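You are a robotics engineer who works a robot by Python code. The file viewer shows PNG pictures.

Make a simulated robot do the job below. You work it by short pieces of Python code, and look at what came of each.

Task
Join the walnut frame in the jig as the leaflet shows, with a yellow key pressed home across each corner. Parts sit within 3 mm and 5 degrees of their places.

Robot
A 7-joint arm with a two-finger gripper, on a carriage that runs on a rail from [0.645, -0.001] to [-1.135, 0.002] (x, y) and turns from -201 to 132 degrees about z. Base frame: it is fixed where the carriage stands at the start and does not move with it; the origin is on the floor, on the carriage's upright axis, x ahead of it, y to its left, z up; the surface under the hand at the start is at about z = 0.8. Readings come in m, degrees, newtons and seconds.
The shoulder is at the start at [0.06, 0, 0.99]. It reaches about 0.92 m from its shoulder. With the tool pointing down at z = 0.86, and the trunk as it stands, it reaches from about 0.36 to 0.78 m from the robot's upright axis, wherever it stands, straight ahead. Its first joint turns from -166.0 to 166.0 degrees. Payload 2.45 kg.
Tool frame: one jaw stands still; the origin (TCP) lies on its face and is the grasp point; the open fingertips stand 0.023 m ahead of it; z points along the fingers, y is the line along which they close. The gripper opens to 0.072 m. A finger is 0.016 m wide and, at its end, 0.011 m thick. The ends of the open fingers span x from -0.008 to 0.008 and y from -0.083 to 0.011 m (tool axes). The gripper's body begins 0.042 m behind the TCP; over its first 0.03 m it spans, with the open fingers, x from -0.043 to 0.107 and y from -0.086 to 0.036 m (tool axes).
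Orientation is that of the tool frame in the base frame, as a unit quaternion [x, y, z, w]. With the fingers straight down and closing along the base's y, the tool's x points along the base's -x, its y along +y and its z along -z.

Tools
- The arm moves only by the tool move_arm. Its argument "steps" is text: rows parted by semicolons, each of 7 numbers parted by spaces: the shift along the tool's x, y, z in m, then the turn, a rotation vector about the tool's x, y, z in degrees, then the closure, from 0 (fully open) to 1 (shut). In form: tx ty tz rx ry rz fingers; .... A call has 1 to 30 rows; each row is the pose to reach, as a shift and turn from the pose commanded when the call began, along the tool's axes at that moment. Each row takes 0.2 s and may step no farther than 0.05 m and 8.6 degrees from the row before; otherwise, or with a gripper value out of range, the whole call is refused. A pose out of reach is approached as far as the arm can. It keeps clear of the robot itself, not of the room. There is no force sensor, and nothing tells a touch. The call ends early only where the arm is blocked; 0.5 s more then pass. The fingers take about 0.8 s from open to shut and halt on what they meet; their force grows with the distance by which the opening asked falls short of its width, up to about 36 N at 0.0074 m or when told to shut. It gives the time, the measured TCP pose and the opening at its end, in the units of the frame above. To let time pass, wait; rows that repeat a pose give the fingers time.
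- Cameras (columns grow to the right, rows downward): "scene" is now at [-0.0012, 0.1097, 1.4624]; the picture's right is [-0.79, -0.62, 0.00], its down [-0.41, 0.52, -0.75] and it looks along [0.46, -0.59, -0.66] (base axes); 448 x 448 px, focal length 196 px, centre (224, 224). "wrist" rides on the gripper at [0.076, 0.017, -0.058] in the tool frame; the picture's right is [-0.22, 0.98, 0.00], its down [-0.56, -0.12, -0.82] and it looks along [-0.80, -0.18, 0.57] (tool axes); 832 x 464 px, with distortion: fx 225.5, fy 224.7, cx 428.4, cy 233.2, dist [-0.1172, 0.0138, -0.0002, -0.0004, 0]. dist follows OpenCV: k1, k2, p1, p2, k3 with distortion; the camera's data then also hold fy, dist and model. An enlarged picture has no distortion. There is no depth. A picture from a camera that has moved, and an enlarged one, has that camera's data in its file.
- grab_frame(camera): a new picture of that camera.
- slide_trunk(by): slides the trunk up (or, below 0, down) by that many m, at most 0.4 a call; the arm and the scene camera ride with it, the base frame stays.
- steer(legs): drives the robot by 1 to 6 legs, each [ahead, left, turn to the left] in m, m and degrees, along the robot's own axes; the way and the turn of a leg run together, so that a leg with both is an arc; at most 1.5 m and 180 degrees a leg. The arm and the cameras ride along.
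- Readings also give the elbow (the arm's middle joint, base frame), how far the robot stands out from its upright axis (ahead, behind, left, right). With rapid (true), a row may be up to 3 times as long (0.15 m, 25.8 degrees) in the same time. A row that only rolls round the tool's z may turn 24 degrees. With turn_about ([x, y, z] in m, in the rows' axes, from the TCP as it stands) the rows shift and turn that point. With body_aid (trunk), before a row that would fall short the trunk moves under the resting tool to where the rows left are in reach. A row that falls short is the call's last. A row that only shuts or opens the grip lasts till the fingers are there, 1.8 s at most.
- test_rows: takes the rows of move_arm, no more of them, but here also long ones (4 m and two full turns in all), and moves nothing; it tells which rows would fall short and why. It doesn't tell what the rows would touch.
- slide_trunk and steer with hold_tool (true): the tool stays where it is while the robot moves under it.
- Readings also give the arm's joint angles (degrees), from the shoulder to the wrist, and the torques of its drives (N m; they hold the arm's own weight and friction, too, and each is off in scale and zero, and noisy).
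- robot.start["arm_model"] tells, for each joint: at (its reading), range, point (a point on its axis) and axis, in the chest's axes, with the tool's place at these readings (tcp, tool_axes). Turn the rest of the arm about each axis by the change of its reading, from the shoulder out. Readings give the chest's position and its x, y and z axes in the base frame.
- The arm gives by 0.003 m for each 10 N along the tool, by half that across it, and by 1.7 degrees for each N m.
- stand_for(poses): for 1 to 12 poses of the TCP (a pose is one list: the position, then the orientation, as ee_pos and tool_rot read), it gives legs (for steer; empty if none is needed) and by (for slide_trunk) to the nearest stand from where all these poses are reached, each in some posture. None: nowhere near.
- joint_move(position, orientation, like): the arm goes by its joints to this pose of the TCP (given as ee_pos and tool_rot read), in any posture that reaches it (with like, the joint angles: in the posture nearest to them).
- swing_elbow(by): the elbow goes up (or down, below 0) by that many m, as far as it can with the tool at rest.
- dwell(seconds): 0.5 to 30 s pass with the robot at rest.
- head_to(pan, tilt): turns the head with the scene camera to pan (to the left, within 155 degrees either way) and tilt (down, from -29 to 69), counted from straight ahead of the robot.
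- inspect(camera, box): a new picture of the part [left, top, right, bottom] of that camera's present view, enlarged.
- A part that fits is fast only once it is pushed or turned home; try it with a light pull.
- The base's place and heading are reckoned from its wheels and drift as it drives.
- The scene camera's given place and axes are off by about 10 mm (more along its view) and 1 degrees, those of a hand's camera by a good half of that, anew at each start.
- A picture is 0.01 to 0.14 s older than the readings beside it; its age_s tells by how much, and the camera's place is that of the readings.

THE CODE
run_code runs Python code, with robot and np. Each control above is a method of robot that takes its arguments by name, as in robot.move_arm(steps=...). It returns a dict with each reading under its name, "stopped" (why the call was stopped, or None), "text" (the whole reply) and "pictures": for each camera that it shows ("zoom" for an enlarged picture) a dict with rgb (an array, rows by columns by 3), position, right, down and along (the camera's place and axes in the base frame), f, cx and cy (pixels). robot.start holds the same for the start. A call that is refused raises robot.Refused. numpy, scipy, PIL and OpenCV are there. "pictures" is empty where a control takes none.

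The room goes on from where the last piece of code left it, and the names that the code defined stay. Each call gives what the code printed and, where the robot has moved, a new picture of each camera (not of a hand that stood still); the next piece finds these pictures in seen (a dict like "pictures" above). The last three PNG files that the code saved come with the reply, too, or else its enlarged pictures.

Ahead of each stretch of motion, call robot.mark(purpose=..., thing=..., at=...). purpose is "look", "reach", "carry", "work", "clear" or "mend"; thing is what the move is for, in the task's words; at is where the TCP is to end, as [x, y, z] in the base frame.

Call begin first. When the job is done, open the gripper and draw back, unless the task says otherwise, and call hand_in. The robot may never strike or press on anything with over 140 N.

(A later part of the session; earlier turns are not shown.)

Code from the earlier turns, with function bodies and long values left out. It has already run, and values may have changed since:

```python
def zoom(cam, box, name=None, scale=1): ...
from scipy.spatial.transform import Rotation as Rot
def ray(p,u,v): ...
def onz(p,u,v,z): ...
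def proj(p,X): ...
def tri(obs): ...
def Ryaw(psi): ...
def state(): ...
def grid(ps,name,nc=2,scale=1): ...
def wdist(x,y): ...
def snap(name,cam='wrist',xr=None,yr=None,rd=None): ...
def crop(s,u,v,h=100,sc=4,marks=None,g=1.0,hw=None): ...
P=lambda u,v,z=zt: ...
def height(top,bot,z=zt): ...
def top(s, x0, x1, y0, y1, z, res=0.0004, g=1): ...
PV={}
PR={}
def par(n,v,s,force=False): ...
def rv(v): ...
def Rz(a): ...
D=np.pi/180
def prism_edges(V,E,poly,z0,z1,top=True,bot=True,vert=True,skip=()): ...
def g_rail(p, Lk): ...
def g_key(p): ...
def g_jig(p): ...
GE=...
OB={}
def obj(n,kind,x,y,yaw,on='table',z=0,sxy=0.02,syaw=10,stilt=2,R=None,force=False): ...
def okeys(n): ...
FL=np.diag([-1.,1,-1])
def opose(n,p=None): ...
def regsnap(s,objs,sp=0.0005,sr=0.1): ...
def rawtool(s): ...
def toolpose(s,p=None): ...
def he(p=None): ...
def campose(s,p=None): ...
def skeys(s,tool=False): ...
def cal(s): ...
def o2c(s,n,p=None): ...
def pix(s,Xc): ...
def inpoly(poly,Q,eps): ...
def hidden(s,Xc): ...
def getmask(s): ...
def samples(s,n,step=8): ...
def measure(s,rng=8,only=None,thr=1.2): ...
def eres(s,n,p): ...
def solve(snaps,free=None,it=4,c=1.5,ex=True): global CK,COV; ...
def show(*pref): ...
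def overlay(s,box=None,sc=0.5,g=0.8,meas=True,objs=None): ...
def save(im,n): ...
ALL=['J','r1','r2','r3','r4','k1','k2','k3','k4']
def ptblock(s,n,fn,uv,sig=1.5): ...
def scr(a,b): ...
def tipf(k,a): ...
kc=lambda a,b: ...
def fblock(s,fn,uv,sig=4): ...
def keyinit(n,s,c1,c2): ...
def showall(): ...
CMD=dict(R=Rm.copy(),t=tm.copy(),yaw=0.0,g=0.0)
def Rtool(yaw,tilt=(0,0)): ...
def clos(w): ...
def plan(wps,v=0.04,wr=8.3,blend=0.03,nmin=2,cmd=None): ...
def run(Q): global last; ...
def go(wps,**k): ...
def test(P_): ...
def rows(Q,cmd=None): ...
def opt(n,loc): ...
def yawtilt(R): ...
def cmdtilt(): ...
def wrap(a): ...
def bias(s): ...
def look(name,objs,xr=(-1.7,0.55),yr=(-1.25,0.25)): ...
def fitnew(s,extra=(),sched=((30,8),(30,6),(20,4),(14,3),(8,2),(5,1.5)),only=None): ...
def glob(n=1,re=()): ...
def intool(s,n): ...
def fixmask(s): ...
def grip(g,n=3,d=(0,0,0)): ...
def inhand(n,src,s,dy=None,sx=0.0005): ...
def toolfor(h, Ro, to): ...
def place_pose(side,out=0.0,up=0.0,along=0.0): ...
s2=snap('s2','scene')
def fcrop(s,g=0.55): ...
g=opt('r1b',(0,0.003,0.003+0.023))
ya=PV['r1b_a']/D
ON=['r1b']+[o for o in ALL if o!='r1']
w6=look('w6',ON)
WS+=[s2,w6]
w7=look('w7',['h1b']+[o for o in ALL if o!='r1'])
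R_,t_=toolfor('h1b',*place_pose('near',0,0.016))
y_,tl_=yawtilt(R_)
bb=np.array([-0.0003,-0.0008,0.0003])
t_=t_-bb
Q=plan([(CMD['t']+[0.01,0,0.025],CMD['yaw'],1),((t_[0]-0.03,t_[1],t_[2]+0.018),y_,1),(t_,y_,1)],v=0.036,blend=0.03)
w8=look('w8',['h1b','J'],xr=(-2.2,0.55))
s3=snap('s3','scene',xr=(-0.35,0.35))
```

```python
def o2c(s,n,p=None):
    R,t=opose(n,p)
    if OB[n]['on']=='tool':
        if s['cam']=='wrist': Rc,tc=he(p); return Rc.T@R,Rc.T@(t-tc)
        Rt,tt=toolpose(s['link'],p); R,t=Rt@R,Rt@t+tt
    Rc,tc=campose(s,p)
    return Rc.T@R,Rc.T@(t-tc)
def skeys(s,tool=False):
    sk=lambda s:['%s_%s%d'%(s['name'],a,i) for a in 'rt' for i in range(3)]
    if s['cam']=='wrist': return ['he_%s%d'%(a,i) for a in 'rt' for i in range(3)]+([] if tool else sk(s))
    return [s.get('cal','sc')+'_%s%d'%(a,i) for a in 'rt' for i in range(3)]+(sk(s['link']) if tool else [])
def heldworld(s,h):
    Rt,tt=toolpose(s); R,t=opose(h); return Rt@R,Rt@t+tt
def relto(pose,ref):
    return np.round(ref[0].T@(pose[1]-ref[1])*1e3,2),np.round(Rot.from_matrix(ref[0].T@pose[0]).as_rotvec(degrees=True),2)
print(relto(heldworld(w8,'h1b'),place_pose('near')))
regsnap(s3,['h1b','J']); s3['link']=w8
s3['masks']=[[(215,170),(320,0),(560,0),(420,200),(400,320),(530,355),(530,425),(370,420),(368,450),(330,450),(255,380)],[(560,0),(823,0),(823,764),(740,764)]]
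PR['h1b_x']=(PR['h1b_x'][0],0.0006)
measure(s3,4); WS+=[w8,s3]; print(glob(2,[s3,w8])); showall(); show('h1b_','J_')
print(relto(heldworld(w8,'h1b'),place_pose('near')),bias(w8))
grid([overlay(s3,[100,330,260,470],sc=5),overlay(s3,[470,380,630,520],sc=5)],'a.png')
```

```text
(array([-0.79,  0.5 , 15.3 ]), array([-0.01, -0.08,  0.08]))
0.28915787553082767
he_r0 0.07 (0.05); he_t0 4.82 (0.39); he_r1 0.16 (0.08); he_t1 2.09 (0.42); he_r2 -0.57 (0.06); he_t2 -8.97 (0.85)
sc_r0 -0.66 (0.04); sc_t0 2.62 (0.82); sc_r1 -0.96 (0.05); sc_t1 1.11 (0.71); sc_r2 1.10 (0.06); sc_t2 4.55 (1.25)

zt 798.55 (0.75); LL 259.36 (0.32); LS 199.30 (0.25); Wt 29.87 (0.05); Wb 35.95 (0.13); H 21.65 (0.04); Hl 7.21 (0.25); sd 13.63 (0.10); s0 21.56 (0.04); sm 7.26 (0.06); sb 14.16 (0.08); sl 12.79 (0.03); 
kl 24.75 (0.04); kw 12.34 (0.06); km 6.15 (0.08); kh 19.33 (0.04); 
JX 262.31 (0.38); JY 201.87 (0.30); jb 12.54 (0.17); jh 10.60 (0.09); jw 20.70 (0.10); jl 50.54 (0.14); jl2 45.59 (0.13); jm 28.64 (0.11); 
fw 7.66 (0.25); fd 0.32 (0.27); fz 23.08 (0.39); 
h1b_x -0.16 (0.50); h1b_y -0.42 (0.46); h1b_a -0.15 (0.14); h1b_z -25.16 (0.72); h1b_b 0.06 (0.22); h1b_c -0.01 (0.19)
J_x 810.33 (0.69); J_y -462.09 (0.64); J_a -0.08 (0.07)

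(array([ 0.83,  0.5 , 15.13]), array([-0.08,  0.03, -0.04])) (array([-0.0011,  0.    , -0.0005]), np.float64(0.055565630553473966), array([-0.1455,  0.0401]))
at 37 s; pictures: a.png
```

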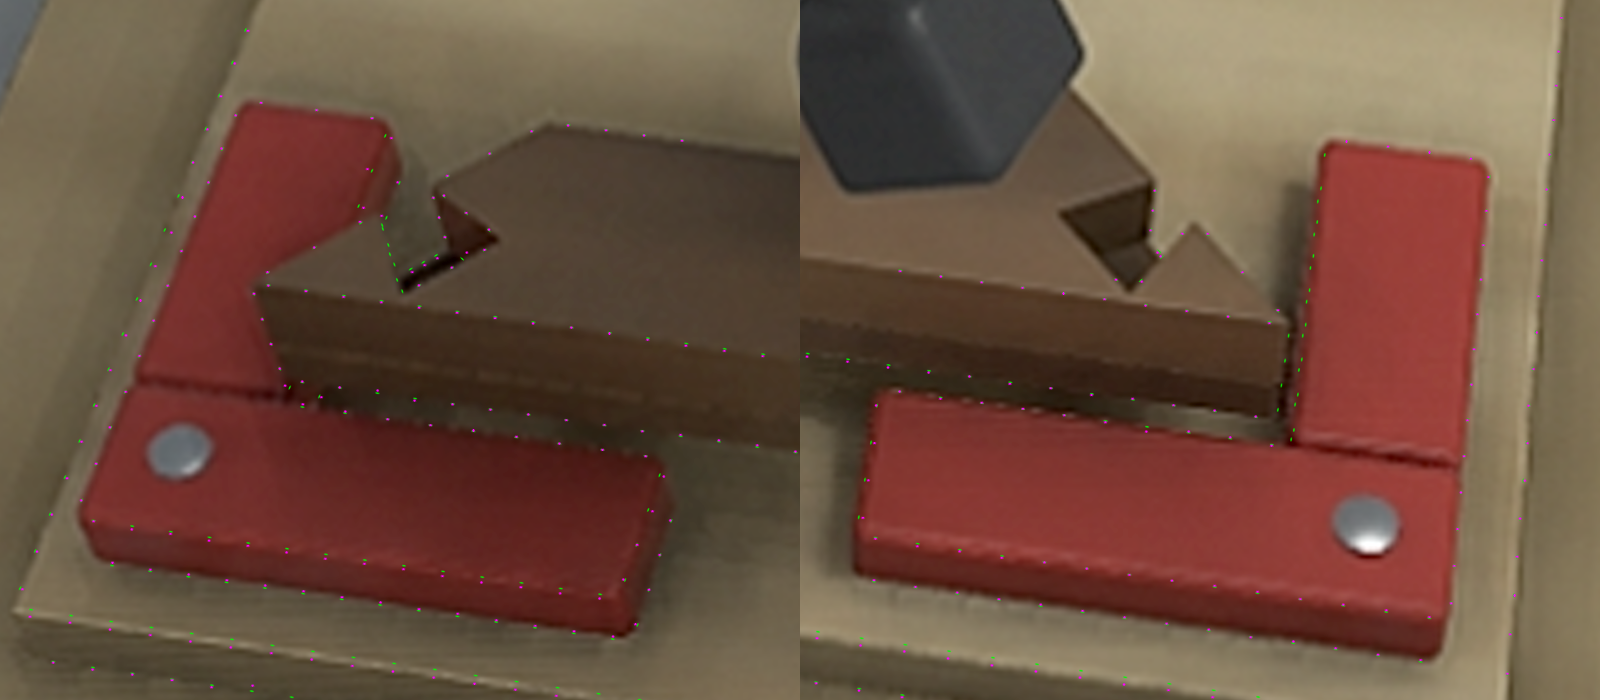

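```python
def correct(s,h,target,dyaw=True,dtilt=False):
    # command that takes held thing h to the target pose, from the pose seen in snapshot s
    Rw,tw=heldworld(s,h); Rt,tt=toolpose(s)
    w=Rot.from_matrix(target[0]@Rw.T).as_rotvec()
    w=w*np.array([dtilt,dtilt,dyaw]); Rn=rv(w)
    tn=target[1]+Rn@(tt-tw); c=s['cmd']
    return (c['t']+tn-tt, c['yaw']+w[2]/D, c['g'], yawtilt(c['R'])[1]+w[:2]/D)
wp=correct(w8,'h1b',place_pose('near',0,0.0006)); print(wp)
r=go([(np.r_[wp[0][:2],CMD['t'][2]-0.002],)+wp[1:],wp],v=0.008,blend=0.002)
w9=look('w9',['h1b','J'],xr=(-2.4,0.55)); print(fitnew(w9,['h1b']))
def scene(name,objs,link=None,masks=(),xr=(-0.35,0.35),yr=(-0.25,0.4)):
    s=snap(name,'scene',xr=xr,yr=yr); regsnap(s,objs); s['link']=link; s['masks']=list(masks); return s
s4=scene('s4',['h1b','J'],w9,[[(215,170),(320,0),(560,0),(420,200),(400,320),(530,365),(530,445),(370,430),(368,465),(330,465),(255,390)],[(560,0),(823,0),(823,764),(740,764)]])
measure(s4,4); WS+=[w9,s4]; print(glob(2,[s4,w9])); show('h1b_')
print(relto(heldworld(w9,'h1b'),place_pose('near')),bias(w9))
grid([overlay(s4,[100,330,260,470],sc=5),overlay(s4,[470,380,630,520],sc=5)],'a.png')
```

```text
(array([ 0.8118, -0.362 ,  0.8373]), np.float64(0.02188637813337241), 1.0, array([0., 0.]))
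rows 4 t 37.7 stopped None cmd [ 0.8118 -0.362   0.8373] 0.02 | cam-cmd mm [-0.3 -0.6 -0.6] ee-cmd [0.  0.1 0.2] rot [-0.21  0.14  0.03] w 0.0351 
  q [-19.6, 34.0, 9.5, 124.7, -20.8, 25.8, -40.2] tq [0.07, -20.08, 0.94, -4.14, -0.04, -0.16, 0.01] trunk [-0.473, 0.117]
0.1267645436603063
0.28657602851917185
h1b_x -0.15 (0.49); h1b_y -0.39 (0.45); h1b_a -0.15 (0.13); h1b_z -25.13 (0.70); h1b_b 0.10 (0.17); h1b_c -0.03 (0.17)

(array([0.72, 0.09, 1.32]), array([-0.09,  0.09, -0.01])) (array([-0.0003, -0.0001,  0.0002]), np.float64(0.028034096619563798), array([-0.1892,  0.1256]))
at 38 s; pictures: scene, wrist, a.png
```

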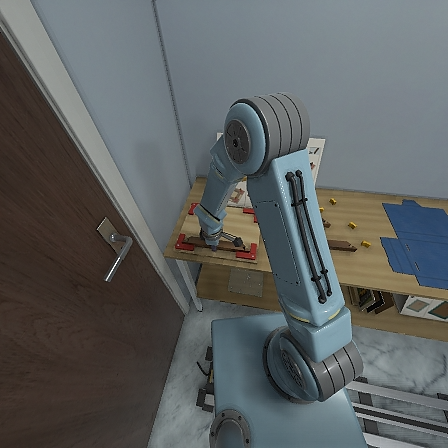

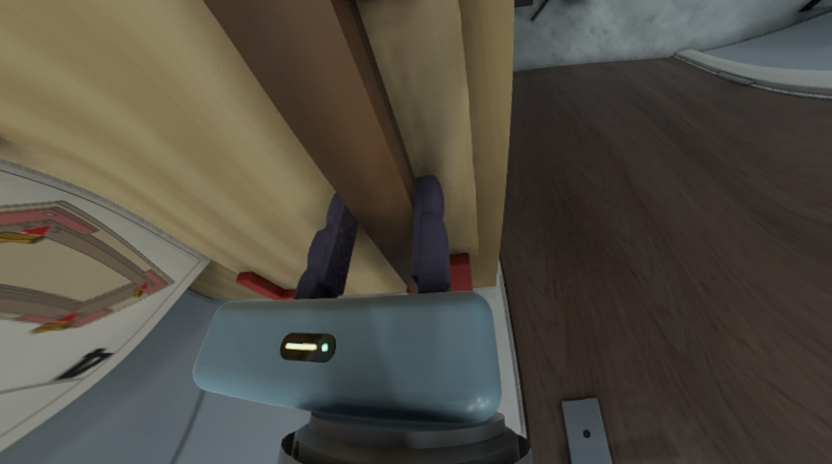

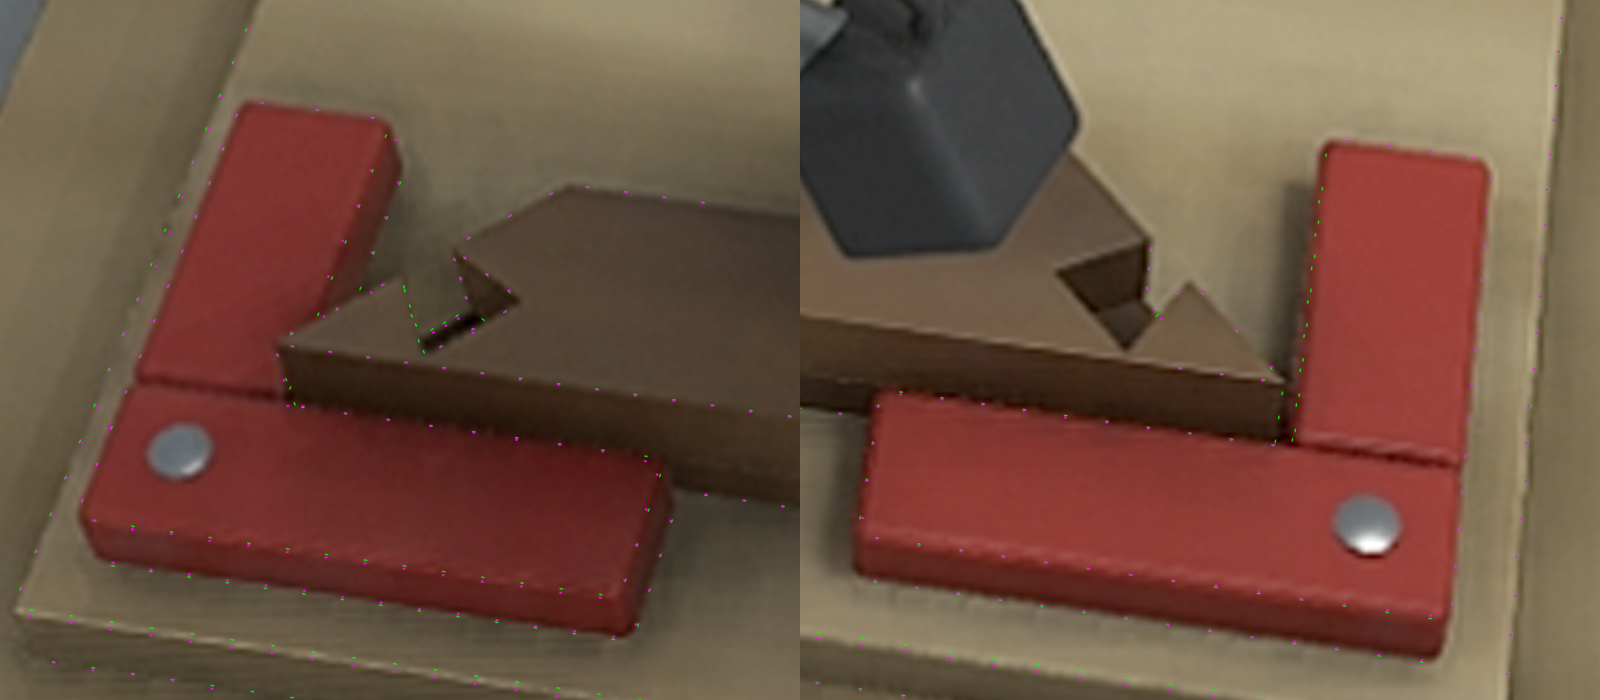

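```python
wp=correct(w9,'h1b',place_pose('near',0,-0.0002)); print(wp)
r=go([wp],v=0.008)
w10=look('w10',['h1b','J'],xr=(-2.4,0.55)); print(fitnew(w10,['h1b']))
s5=scene('s5',['h1b','J'],w10,s4['masks'])
measure(s5,4); WS+=[w10,s5]; print(glob(2,[s5,w10])); show('h1b_')
print(relto(heldworld(w10,'h1b'),place_pose('near')),bias(w10))
```

```text
(array([ 0.811 , -0.3621,  0.8358]), np.float64(0.0327616235238192), 1.0, array([0., 0.]))
rows 2 t 38.3 stopped None cmd [ 0.811  -0.3621  0.8358] 0.03 | cam-cmd mm [-0.3 -0.8  0.3] ee-cmd [-0.5 -1.2  0.5] rot [-0.1   0.18 -0.01] w 0.0351 
  q [-19.6, 34.1, 9.4, 124.8, -20.8, 25.4, -40.2] tq [0.73, -20.35, 1.31, -3.86, 0.05, -0.22, -0.08] trunk [-0.473, 0.117]
0.10431049655004819
0.2845519783163997
h1b_x -0.14 (0.49); h1b_y -0.37 (0.44); h1b_a -0.19 (0.11); h1b_z -25.12 (0.70); h1b_b 0.13 (0.15); h1b_c -0.02 (0.15)

(array([-0.33, -0.05, -0.01]), array([-0.04,  0.14, -0.01])) (array([-0.0006, -0.0004,  0.0003]), np.float64(0.018115539033260575), array([-0.167 ,  0.1685]))
at 38 s; pictures: scene, wrist, 384_zoom.png, 385_zoom.png, 386_zoom.png
```

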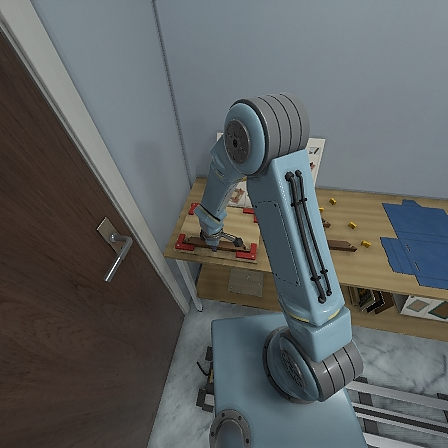

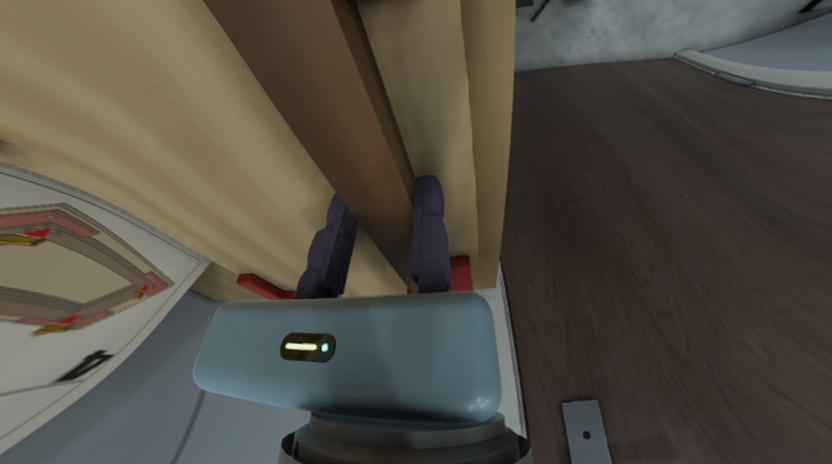

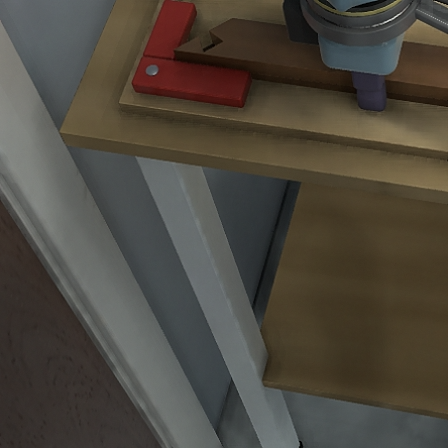

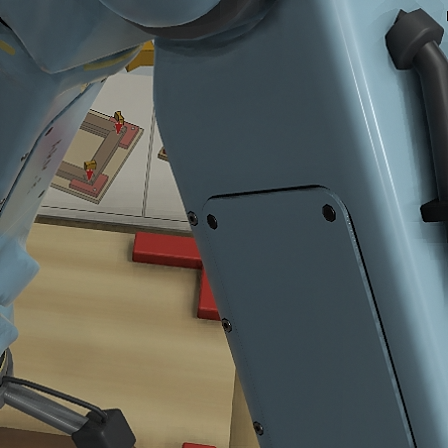

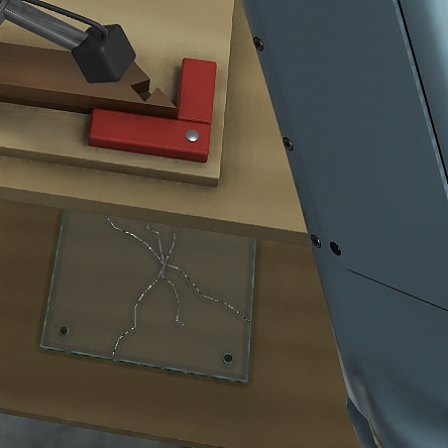

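```python
Rw,tw=heldworld(w10,'h1b'); obj('A','L',tw[0],tw[1],yawtilt(Rw@FL)[0],on='jig',sxy=0.003,syaw=1,force=True)
def ydir(): return CMD['R'][:,1]
def release(w,back=0.0015,up=0.0):
    tl=cmdtilt(); t=CMD['t']; y=CMD['yaw']; d=ydir()*back
    return run(np.array([np.r_[t,y,clos(w),tl],np.r_[t+0.3*d,y,clos(w),tl],np.r_[t+d+[0,0,up],y,clos(w),tl]]))
robot.mark(purpose='clear', thing='first long walnut rail', at=[float(x) for x in CMD['t']+[0,0.0015,0.04]])
r=release(0.044)
g=opt('r2',(0,0.0027,0.003+0.023)); ya=PV['r2_a']/D; bb=np.array([0.0008,-0.0008,0]); print(g,ya)
robot.mark(purpose='reach', thing='second long walnut rail', at=[float(x) for x in g])
Q=plan([(CMD['t']+[0,0,0.045],0,clos(0.044)),(g-bb+[0,0,0.05],ya,clos(0.044)),(g-bb,ya,clos(0.044))],v=0.04,blend=0.018); print(Q[:,:3])
r=run(Q)
ON=[o for o in ALL if o!='r1']+['A']
w11=look('w11',ON); print(fitnew(w11,only=[o for o in ON if o!='A'])); print(bias(w11),intool(w11,'r2'))
s6=scene('s6',['A','J'],None,[])
for rng in (5,3): measure(s6,rng); solve([s6],free=lambda k:k.startswith('A_'),ex=False)
print(relto(opose('A'),place_pose('near')))
save(overlay(w11,sc=0.4),'a.png'); save(overlay(s6,[80,120,680,560],sc=2),'b.png')
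```

```text
rows 3 t 39.3 stopped None cmd [ 0.811  -0.3606  0.8358] 0.03 | cam-cmd mm [ 0.1  0.4 -0.2] ee-cmd [ 1.1 -1.4  0.2] rot [-0.1   0.14  0.1 ] w 0.0446 
  q [-19.8, 34.1, 9.4, 124.9, -20.8, 25.3, -40.0] tq [0.12, -20.14, 0.64, -3.86, -0.04, -0.18, 0.0] trunk [-0.473, 0.117]
[ 0.4241 -0.4361  0.8245] 2.4940731264896403
[[ 0.811  -0.3606  0.8516]
 [ 0.7991 -0.3629  0.8802]
 [ 0.7602 -0.3704  0.88  ]
 [ 0.7214 -0.3778  0.8793]
 [ 0.6826 -0.3853  0.8787]
 [ 0.6437 -0.3928  0.8781]
 [ 0.6049 -0.4003  0.8774]
 [ 0.5661 -0.4078  0.8768]
 [ 0.5272 -0.4152  0.8762]
 [ 0.4884 -0.4227  0.8756]
 [ 0.4496 -0.4302  0.8749]
 [ 0.4234 -0.4352  0.8561]
 [ 0.4233 -0.4353  0.8324]
 [ 0.4233 -0.4353  0.8245]]
rows 14 t 42.6 stopped None cmd [ 0.4233 -0.4353  0.8245] 2.49 | cam-cmd mm [-0.5 -0.4  0.4] ee-cmd [ 1.3  1.6 -0.5] rot [-0.03 -0.12  0.09] w 0.0446 
  q [40.3, 34.4, 10.7, 128.7, -24.4, 21.1, -95.6] tq [-0.04, -19.32, 1.05, -3.57, -0.01, -0.2, 0.02] trunk [-0.473, 0.117]
0.34476614265141486
(array([ 0.0007, -0.0001, -0.0005]), np.float64(0.04829442631725556), array([-0.1069, -0.0397])) (array([ 0.    , -0.0034, -0.0255]), array([ 0.1086,  0.0349, -0.0483]))
(array([-0.38, -0.03,  0.  ]), array([0. , 0. , 0.1]))
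at 43 s; pictures: scene, wrist, a.png, b.png
```

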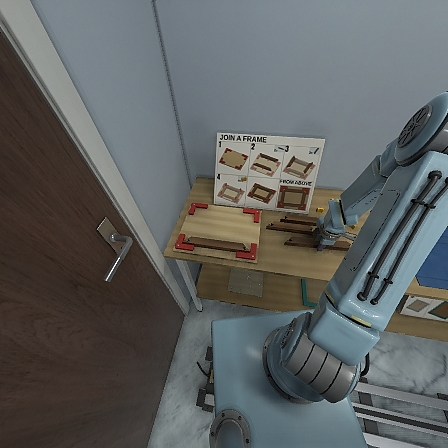

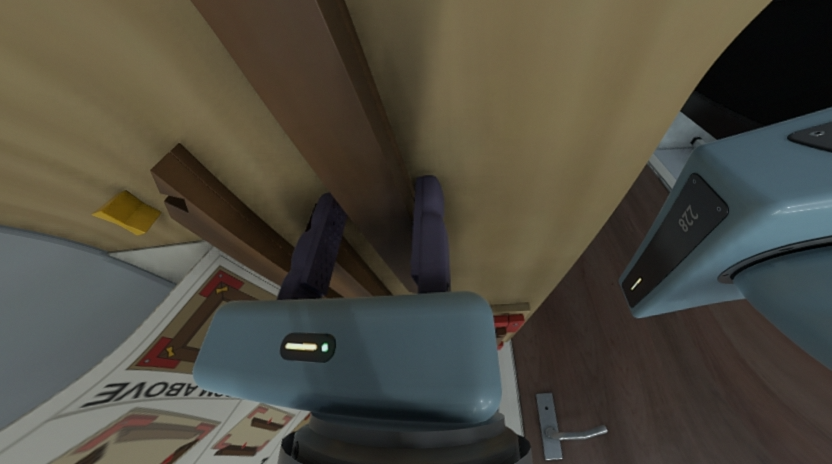

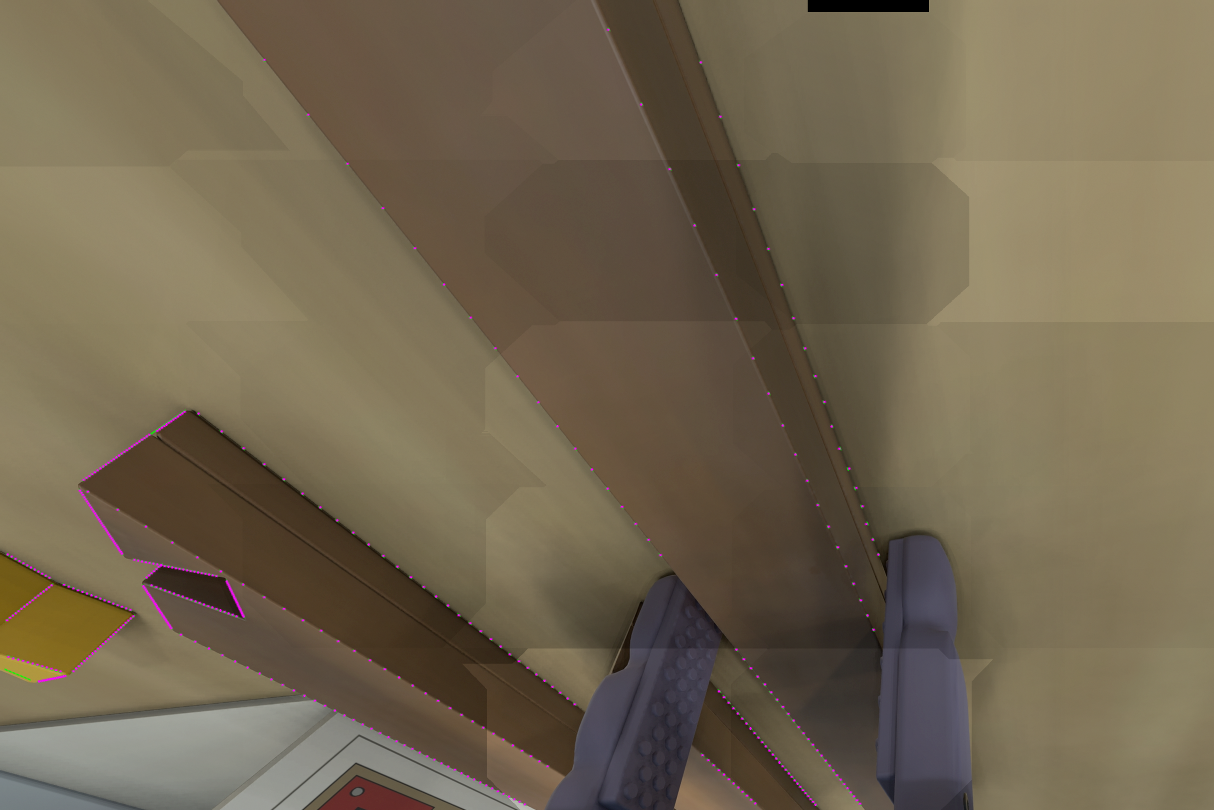

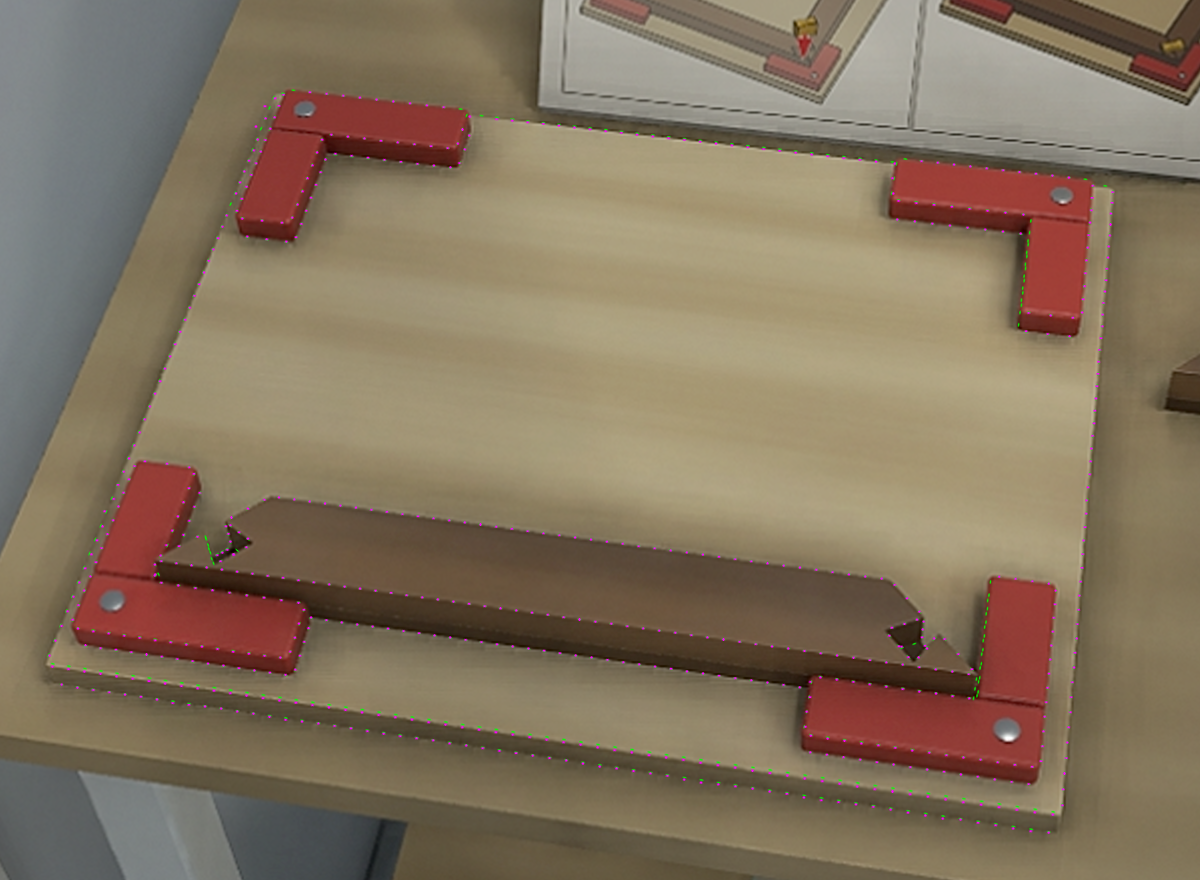

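```python
WS+=[w11,s6]
r=grip(1.0,3,(0,-0.0022,0))
inhand('h2','r2',w11,dy=-0.0004,sx=0.0007)
robot.mark(purpose='carry', thing='second long walnut rail', at=[0.810,-0.562,0.836])
r=go([(CMD['t']+[0,0,0.035],CMD['yaw'],1)],v=0.016)
w12=look('w12',['h2','A']+[o for o in ALL if o not in('r1','r2')]); print(fitnew(w12,['h2'])); show('h2_'); print(bias(w12))
save(overlay(w12,sc=0.4),'a.png')
```

```text
rows 3 t 43.2 stopped None cmd [ 0.4233 -0.4375  0.8245] 2.49 | cam-cmd mm [ 1.   1.1 -0.8] ee-cmd [0.3 1.7 0.9] rot [-0.02 -0.04  0.05] w 0.0354 
  q [40.2, 34.5, 10.7, 128.5, -24.4, 21.2, -95.6] tq [0.2, -18.63, 1.48, -3.94, 0.03, -0.32, -0.06] trunk [-0.473, 0.117]
rows 5 t 44.5 stopped None cmd [ 0.4233 -0.4375  0.8595] 2.49 | cam-cmd mm [ 0.2 -0.8  0. ] ee-cmd [ 0.7 -0.5  0.1] rot [ 0.   -0.09  0.08] w 0.0354 
  q [43.0, 29.9, 14.1, 127.6, -24.0, 28.0, -99.4] tq [0.47, -18.35, 1.51, -4.62, 0.04, -0.11, -0.04] trunk [-0.473, 0.117]
0.3894226701373097
h2_x 0.00 (0.70); h2_y -0.21 (0.27); h2_a 0.22 (0.30); h2_z -25.72 (0.40); h2_b 0.07 (0.33); h2_c -0.32 (0.45)

(array([-0.0001, -0.0004,  0.0007]), np.float64(0.06075499459862499), array([-0.0558, -0.0572]))
at 45 s; pictures: scene, wrist, a.png
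```

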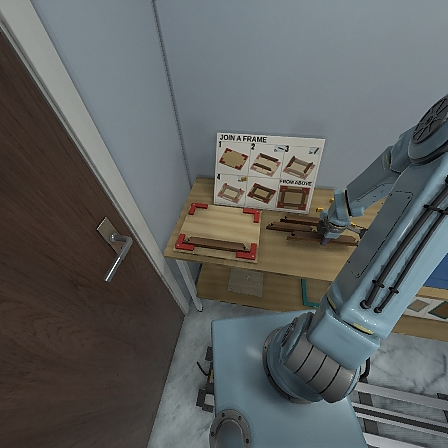

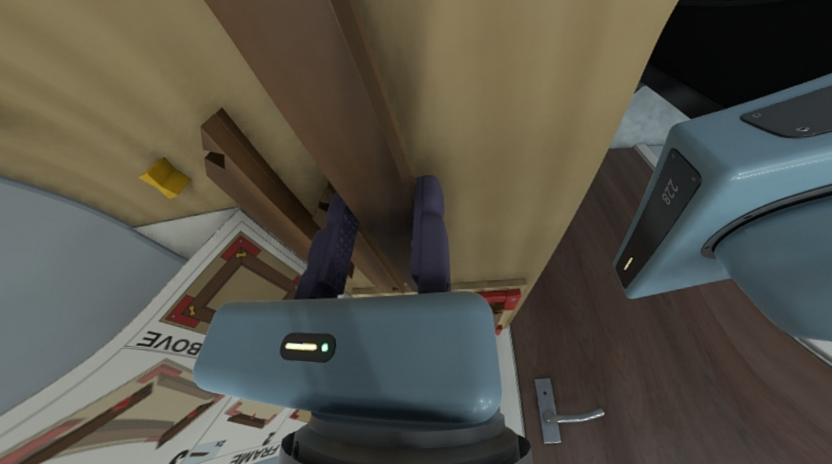

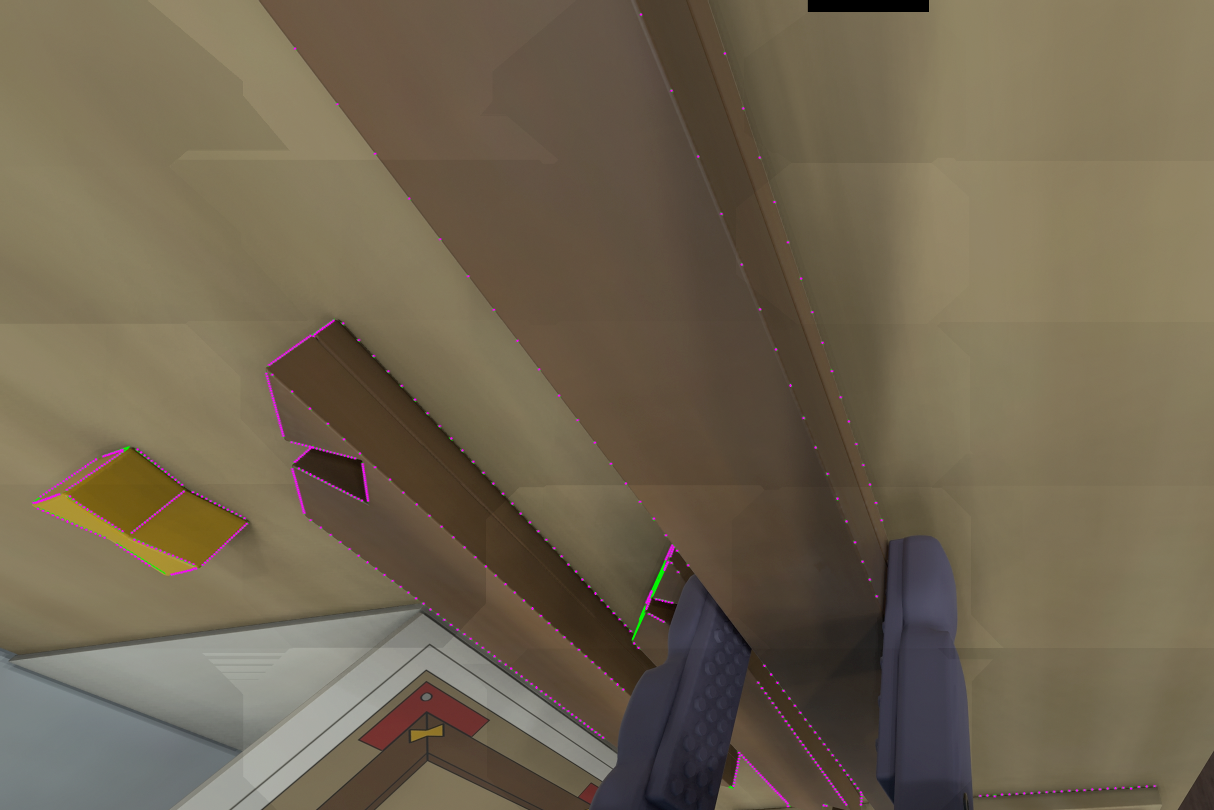

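```python
WS.append(w12)
def clearance(Q,h=None):
    body=np.array([(x,y,z) for x in(-.043,.107) for y in(-.086,.036) for z in(-.042,-.1)])
    P_=[body]
    if h: V=GE[OB[h]['kind']][0](PV)[0]; R,t=opose(h); P_.append(V@R.T+t)
    o=[]
    for pts in P_:
        W_=np.concatenate([pts@Rtool(q[3],q[5:7]).T+q[:3] for q in Q])
        m=(W_[:,0]>0.43)&(W_[:,0]<0.88)
        d=(W_[m,1]+0.604+0.58*(W_[m,2]-0.805))*0.865
        o.append(('leaflet %.3f'%(d.min() if m.any() else 9),'xmax %.3f'%W_[:,0].max(),'zmin %.3f'%W_[:,2].min()))
    return o
R_,t_=toolfor('h2',*place_pose('far',0,0.016,0)); y_,tl_=yawtilt(R_); y_=wrap(y_+180)-180; print(t_,y_,tl_)
wps=[((0.47,-0.437,0.885),-15,1),((0.62,-0.44,0.888),-90,1),((0.76,-0.50,0.885),-155,1),(t_+[-0.003,0.004,0.018],y_,1),(t_,y_,1)]
Q=plan(wps,v=0.036,wr=8.3,blend=0.025); print(len(Q),clearance(Q,'h2'))
print(robot.test_rows(steps=rows(Q[:30]))['text'])
Qf=plan(wps,v=0.036,wr=13,blend=0.025); print(len(Qf),clearance(Qf,'h2'))
try: r=run(Qf)
except robot.Refused as e:
    print('refused',e); r=run(Q)
```

```text
[ 0.81   -0.5624  0.8528] -180.34177668496295 [ 0.0688 -0.3207]
25 [('leaflet 0.050', 'xmax 0.918', 'zmin 0.895'), ('leaflet 0.048', 'xmax 0.940', 'zmin 0.826')]
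every row is in reach
17 [('leaflet 0.050', 'xmax 0.918', 'zmin 0.895'), ('leaflet 0.048', 'xmax 0.940', 'zmin 0.826')]
refused row 2 steps farther than a row can; nothing moved
rows 25 t 50.0 stopped None cmd [ 0.81   -0.5624  0.8528] -180.34 | cam-cmd mm [ 0.4 -0.8  2.1] ee-cmd [2.2 0.1 0.8] rot [ 0.07 -0.05  0.32] w 0.0354 
  q [-34.6, 52.0, -35.3, 88.9, 20.0, 59.6, 76.0] tq [0.58, -26.53, -3.73, -5.49, 0.13, 0.04, -0.06] trunk [-0.473, 0.117]
at 50 s; pictures: scene, wrist
```

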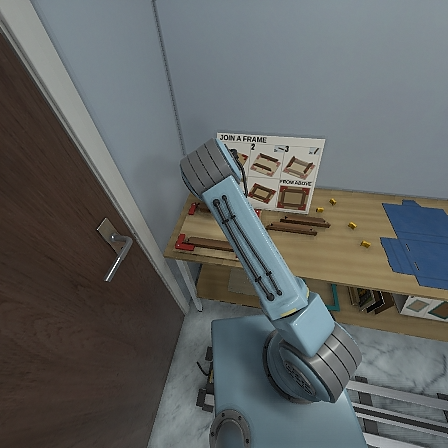

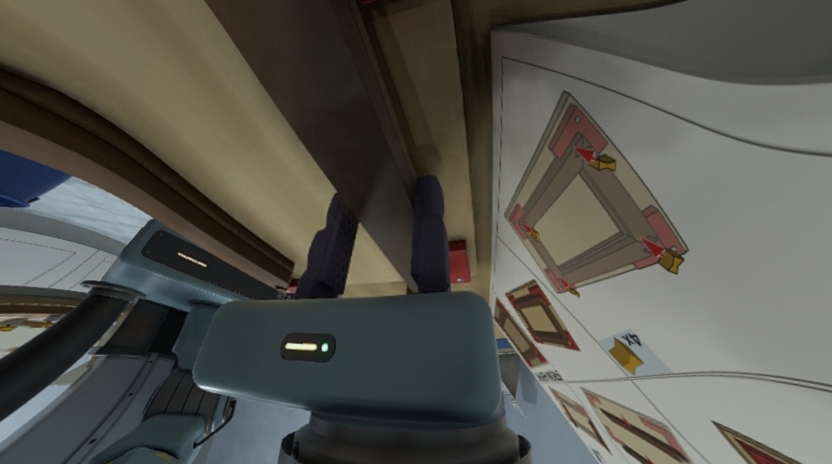

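```python
w13=look('w13',['h2','J','A'],xr=(-2.4,0.55),yr=(-1.3,0.25)); print(fitnew(w13,['h2'])); print(bias(w13)); show('h2_','w13_')
print(relto(heldworld(w13,'h2'),place_pose('far')))
s7=scene('s7',['h2','J','A'],w13,[])
save(overlay(w13,sc=0.45,g=0.6),'a.png'); save(overlay(s7,[80,60,680,560],sc=2.2,g=0.7),'b.png')
```

```text
0.5914140943571071
(array([ 0.0008, -0.0014,  0.    ]), np.float64(0.4039592170740036), array([0.2014, 0.0393]))
h2_x 0.00 (0.70); h2_y -0.37 (0.27); h2_a -0.05 (0.29); h2_z -26.03 (0.40); h2_b -0.16 (0.32); h2_c 0.06 (0.43)
w13_t0 0.40 (0.25); w13_r0 0.13 (0.06); w13_t1 -0.60 (0.17); w13_r1 0.09 (0.05); w13_t2 -2.06 (0.17); w13_r2 0.08 (0.07)

(array([-0.59,  1.17, 15.73]), array([-0.36,  0.02,  0.14]))
at 50 s; pictures: a.png, b.png
```

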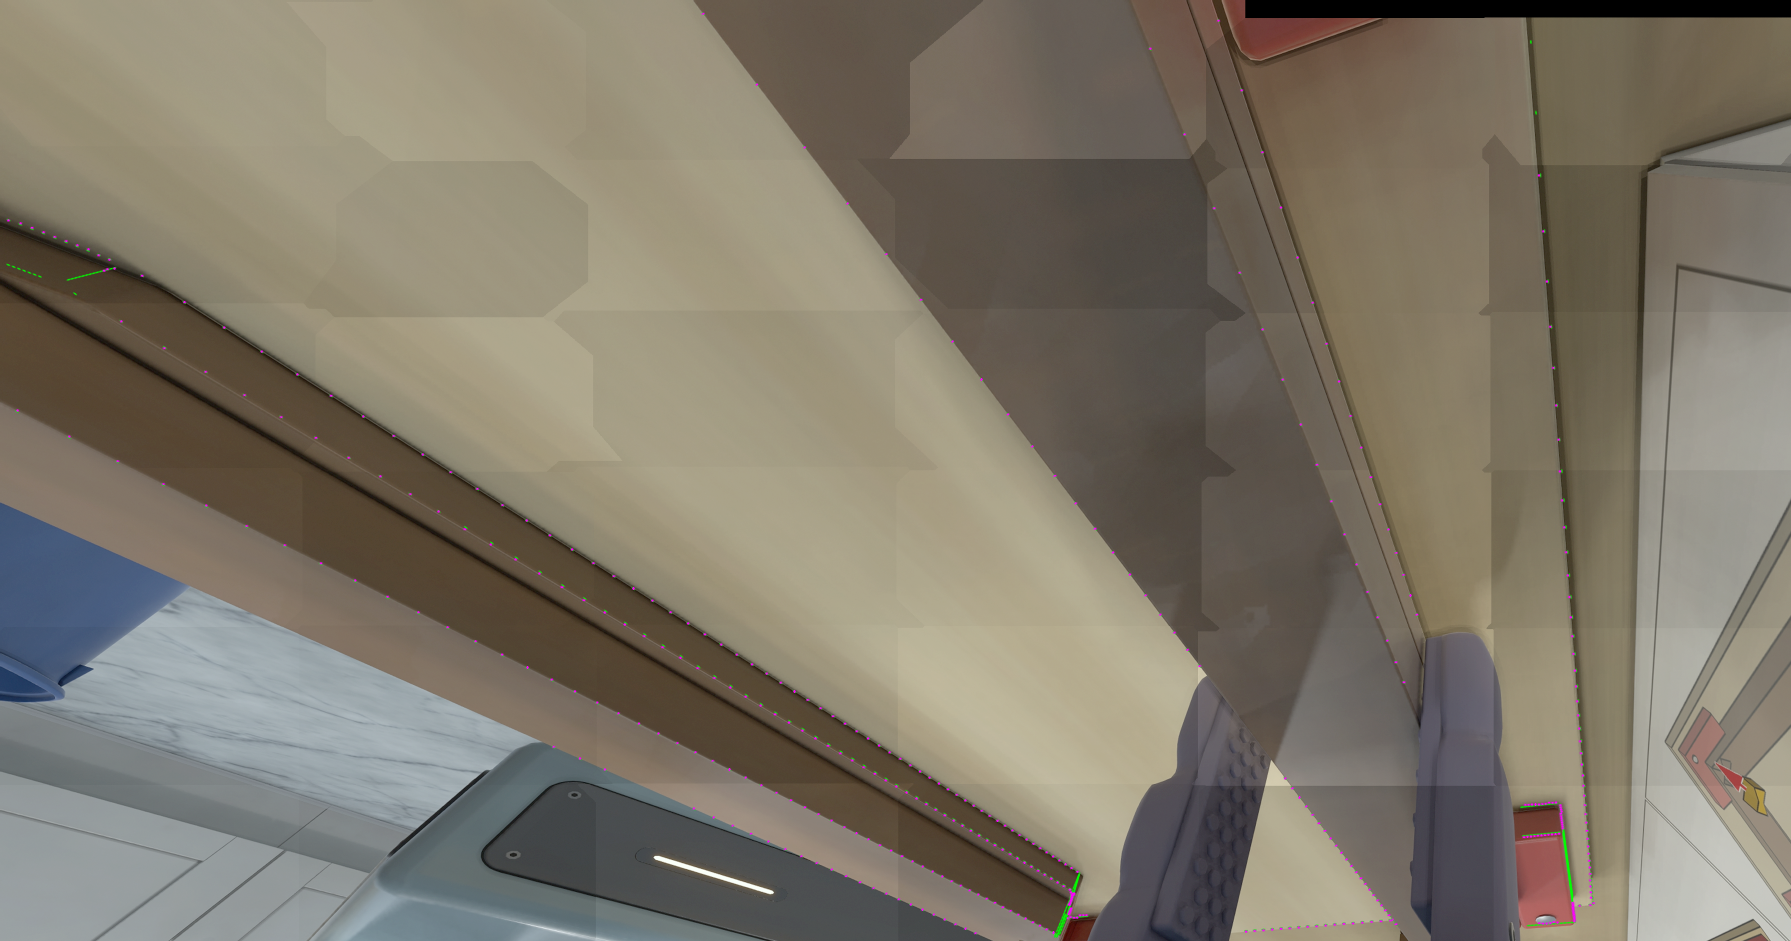

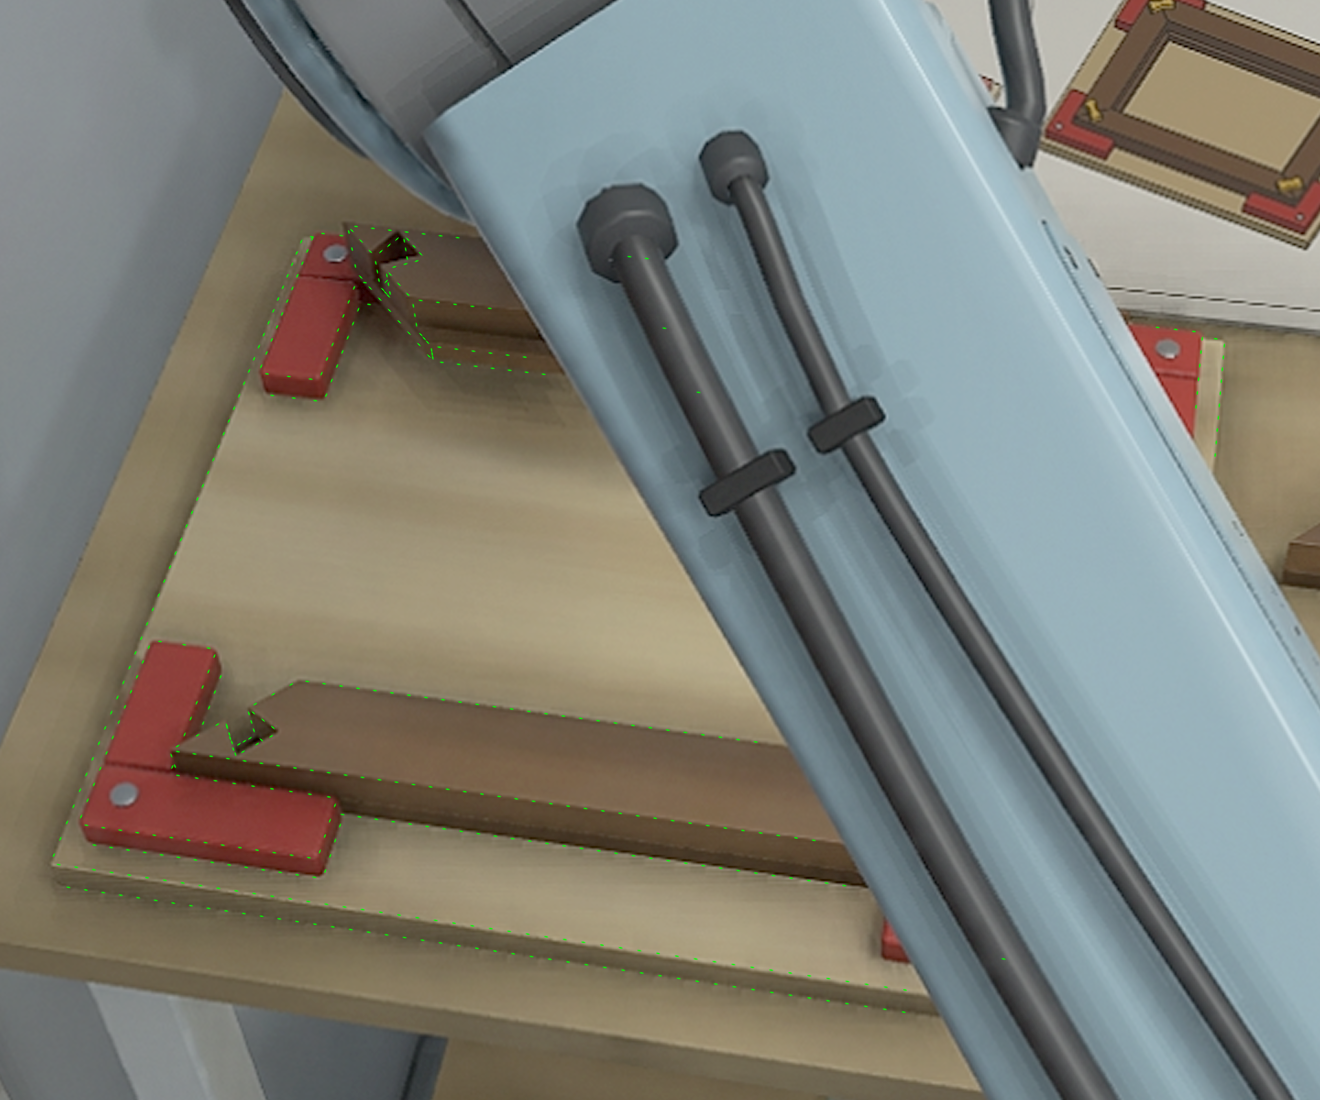

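```python
zb=PV['zt']+PV['jb']+PV['jh']
c13=cal(w13); print(c13['position'])
Rj,tj=opose('J')
for uv in [(1255,61),(1385,19),(1300,47),(1228,20)]:
    X=onz(c13,uv[0]/.45,uv[1]/.45,zb); print(uv,Rj.T@(X-tj))
print(PV['JX']/2-PV['jl'],PV['JY']/2)
print(proj(c13,np.array([opt('J',(PV['JX']/2-PV['jl'],-PV['JY']/2-d,z)) for d in (0,0.02) for z in (0,PV['jh'])]))*.45)
save(overlay(w13,[2500,0,3500,400],sc=1.5,g=0.6),'a.png')
save(overlay(w13,[2200,1650,3700,2090],sc=1.2,g=0.6),'b.png')
```

```text
[ 0.8917 -0.5871  0.9175]
(1255, 61) [ 0.078  -0.1016  0.0106]
(1385, 19) [ 0.0778 -0.1153  0.0106]
(1300, 47) [ 0.0779 -0.1065  0.0106]
(1228, 20) [ 0.081  -0.1002  0.0106]
0.08067561968800083 0.10099819908101797
[[1257.952    12.5899]
 [1236.614    22.1054]
 [1437.4355  -52.8438]
 [1434.1145  -49.7882]]
at 50 s; pictures: a.png, b.png
```

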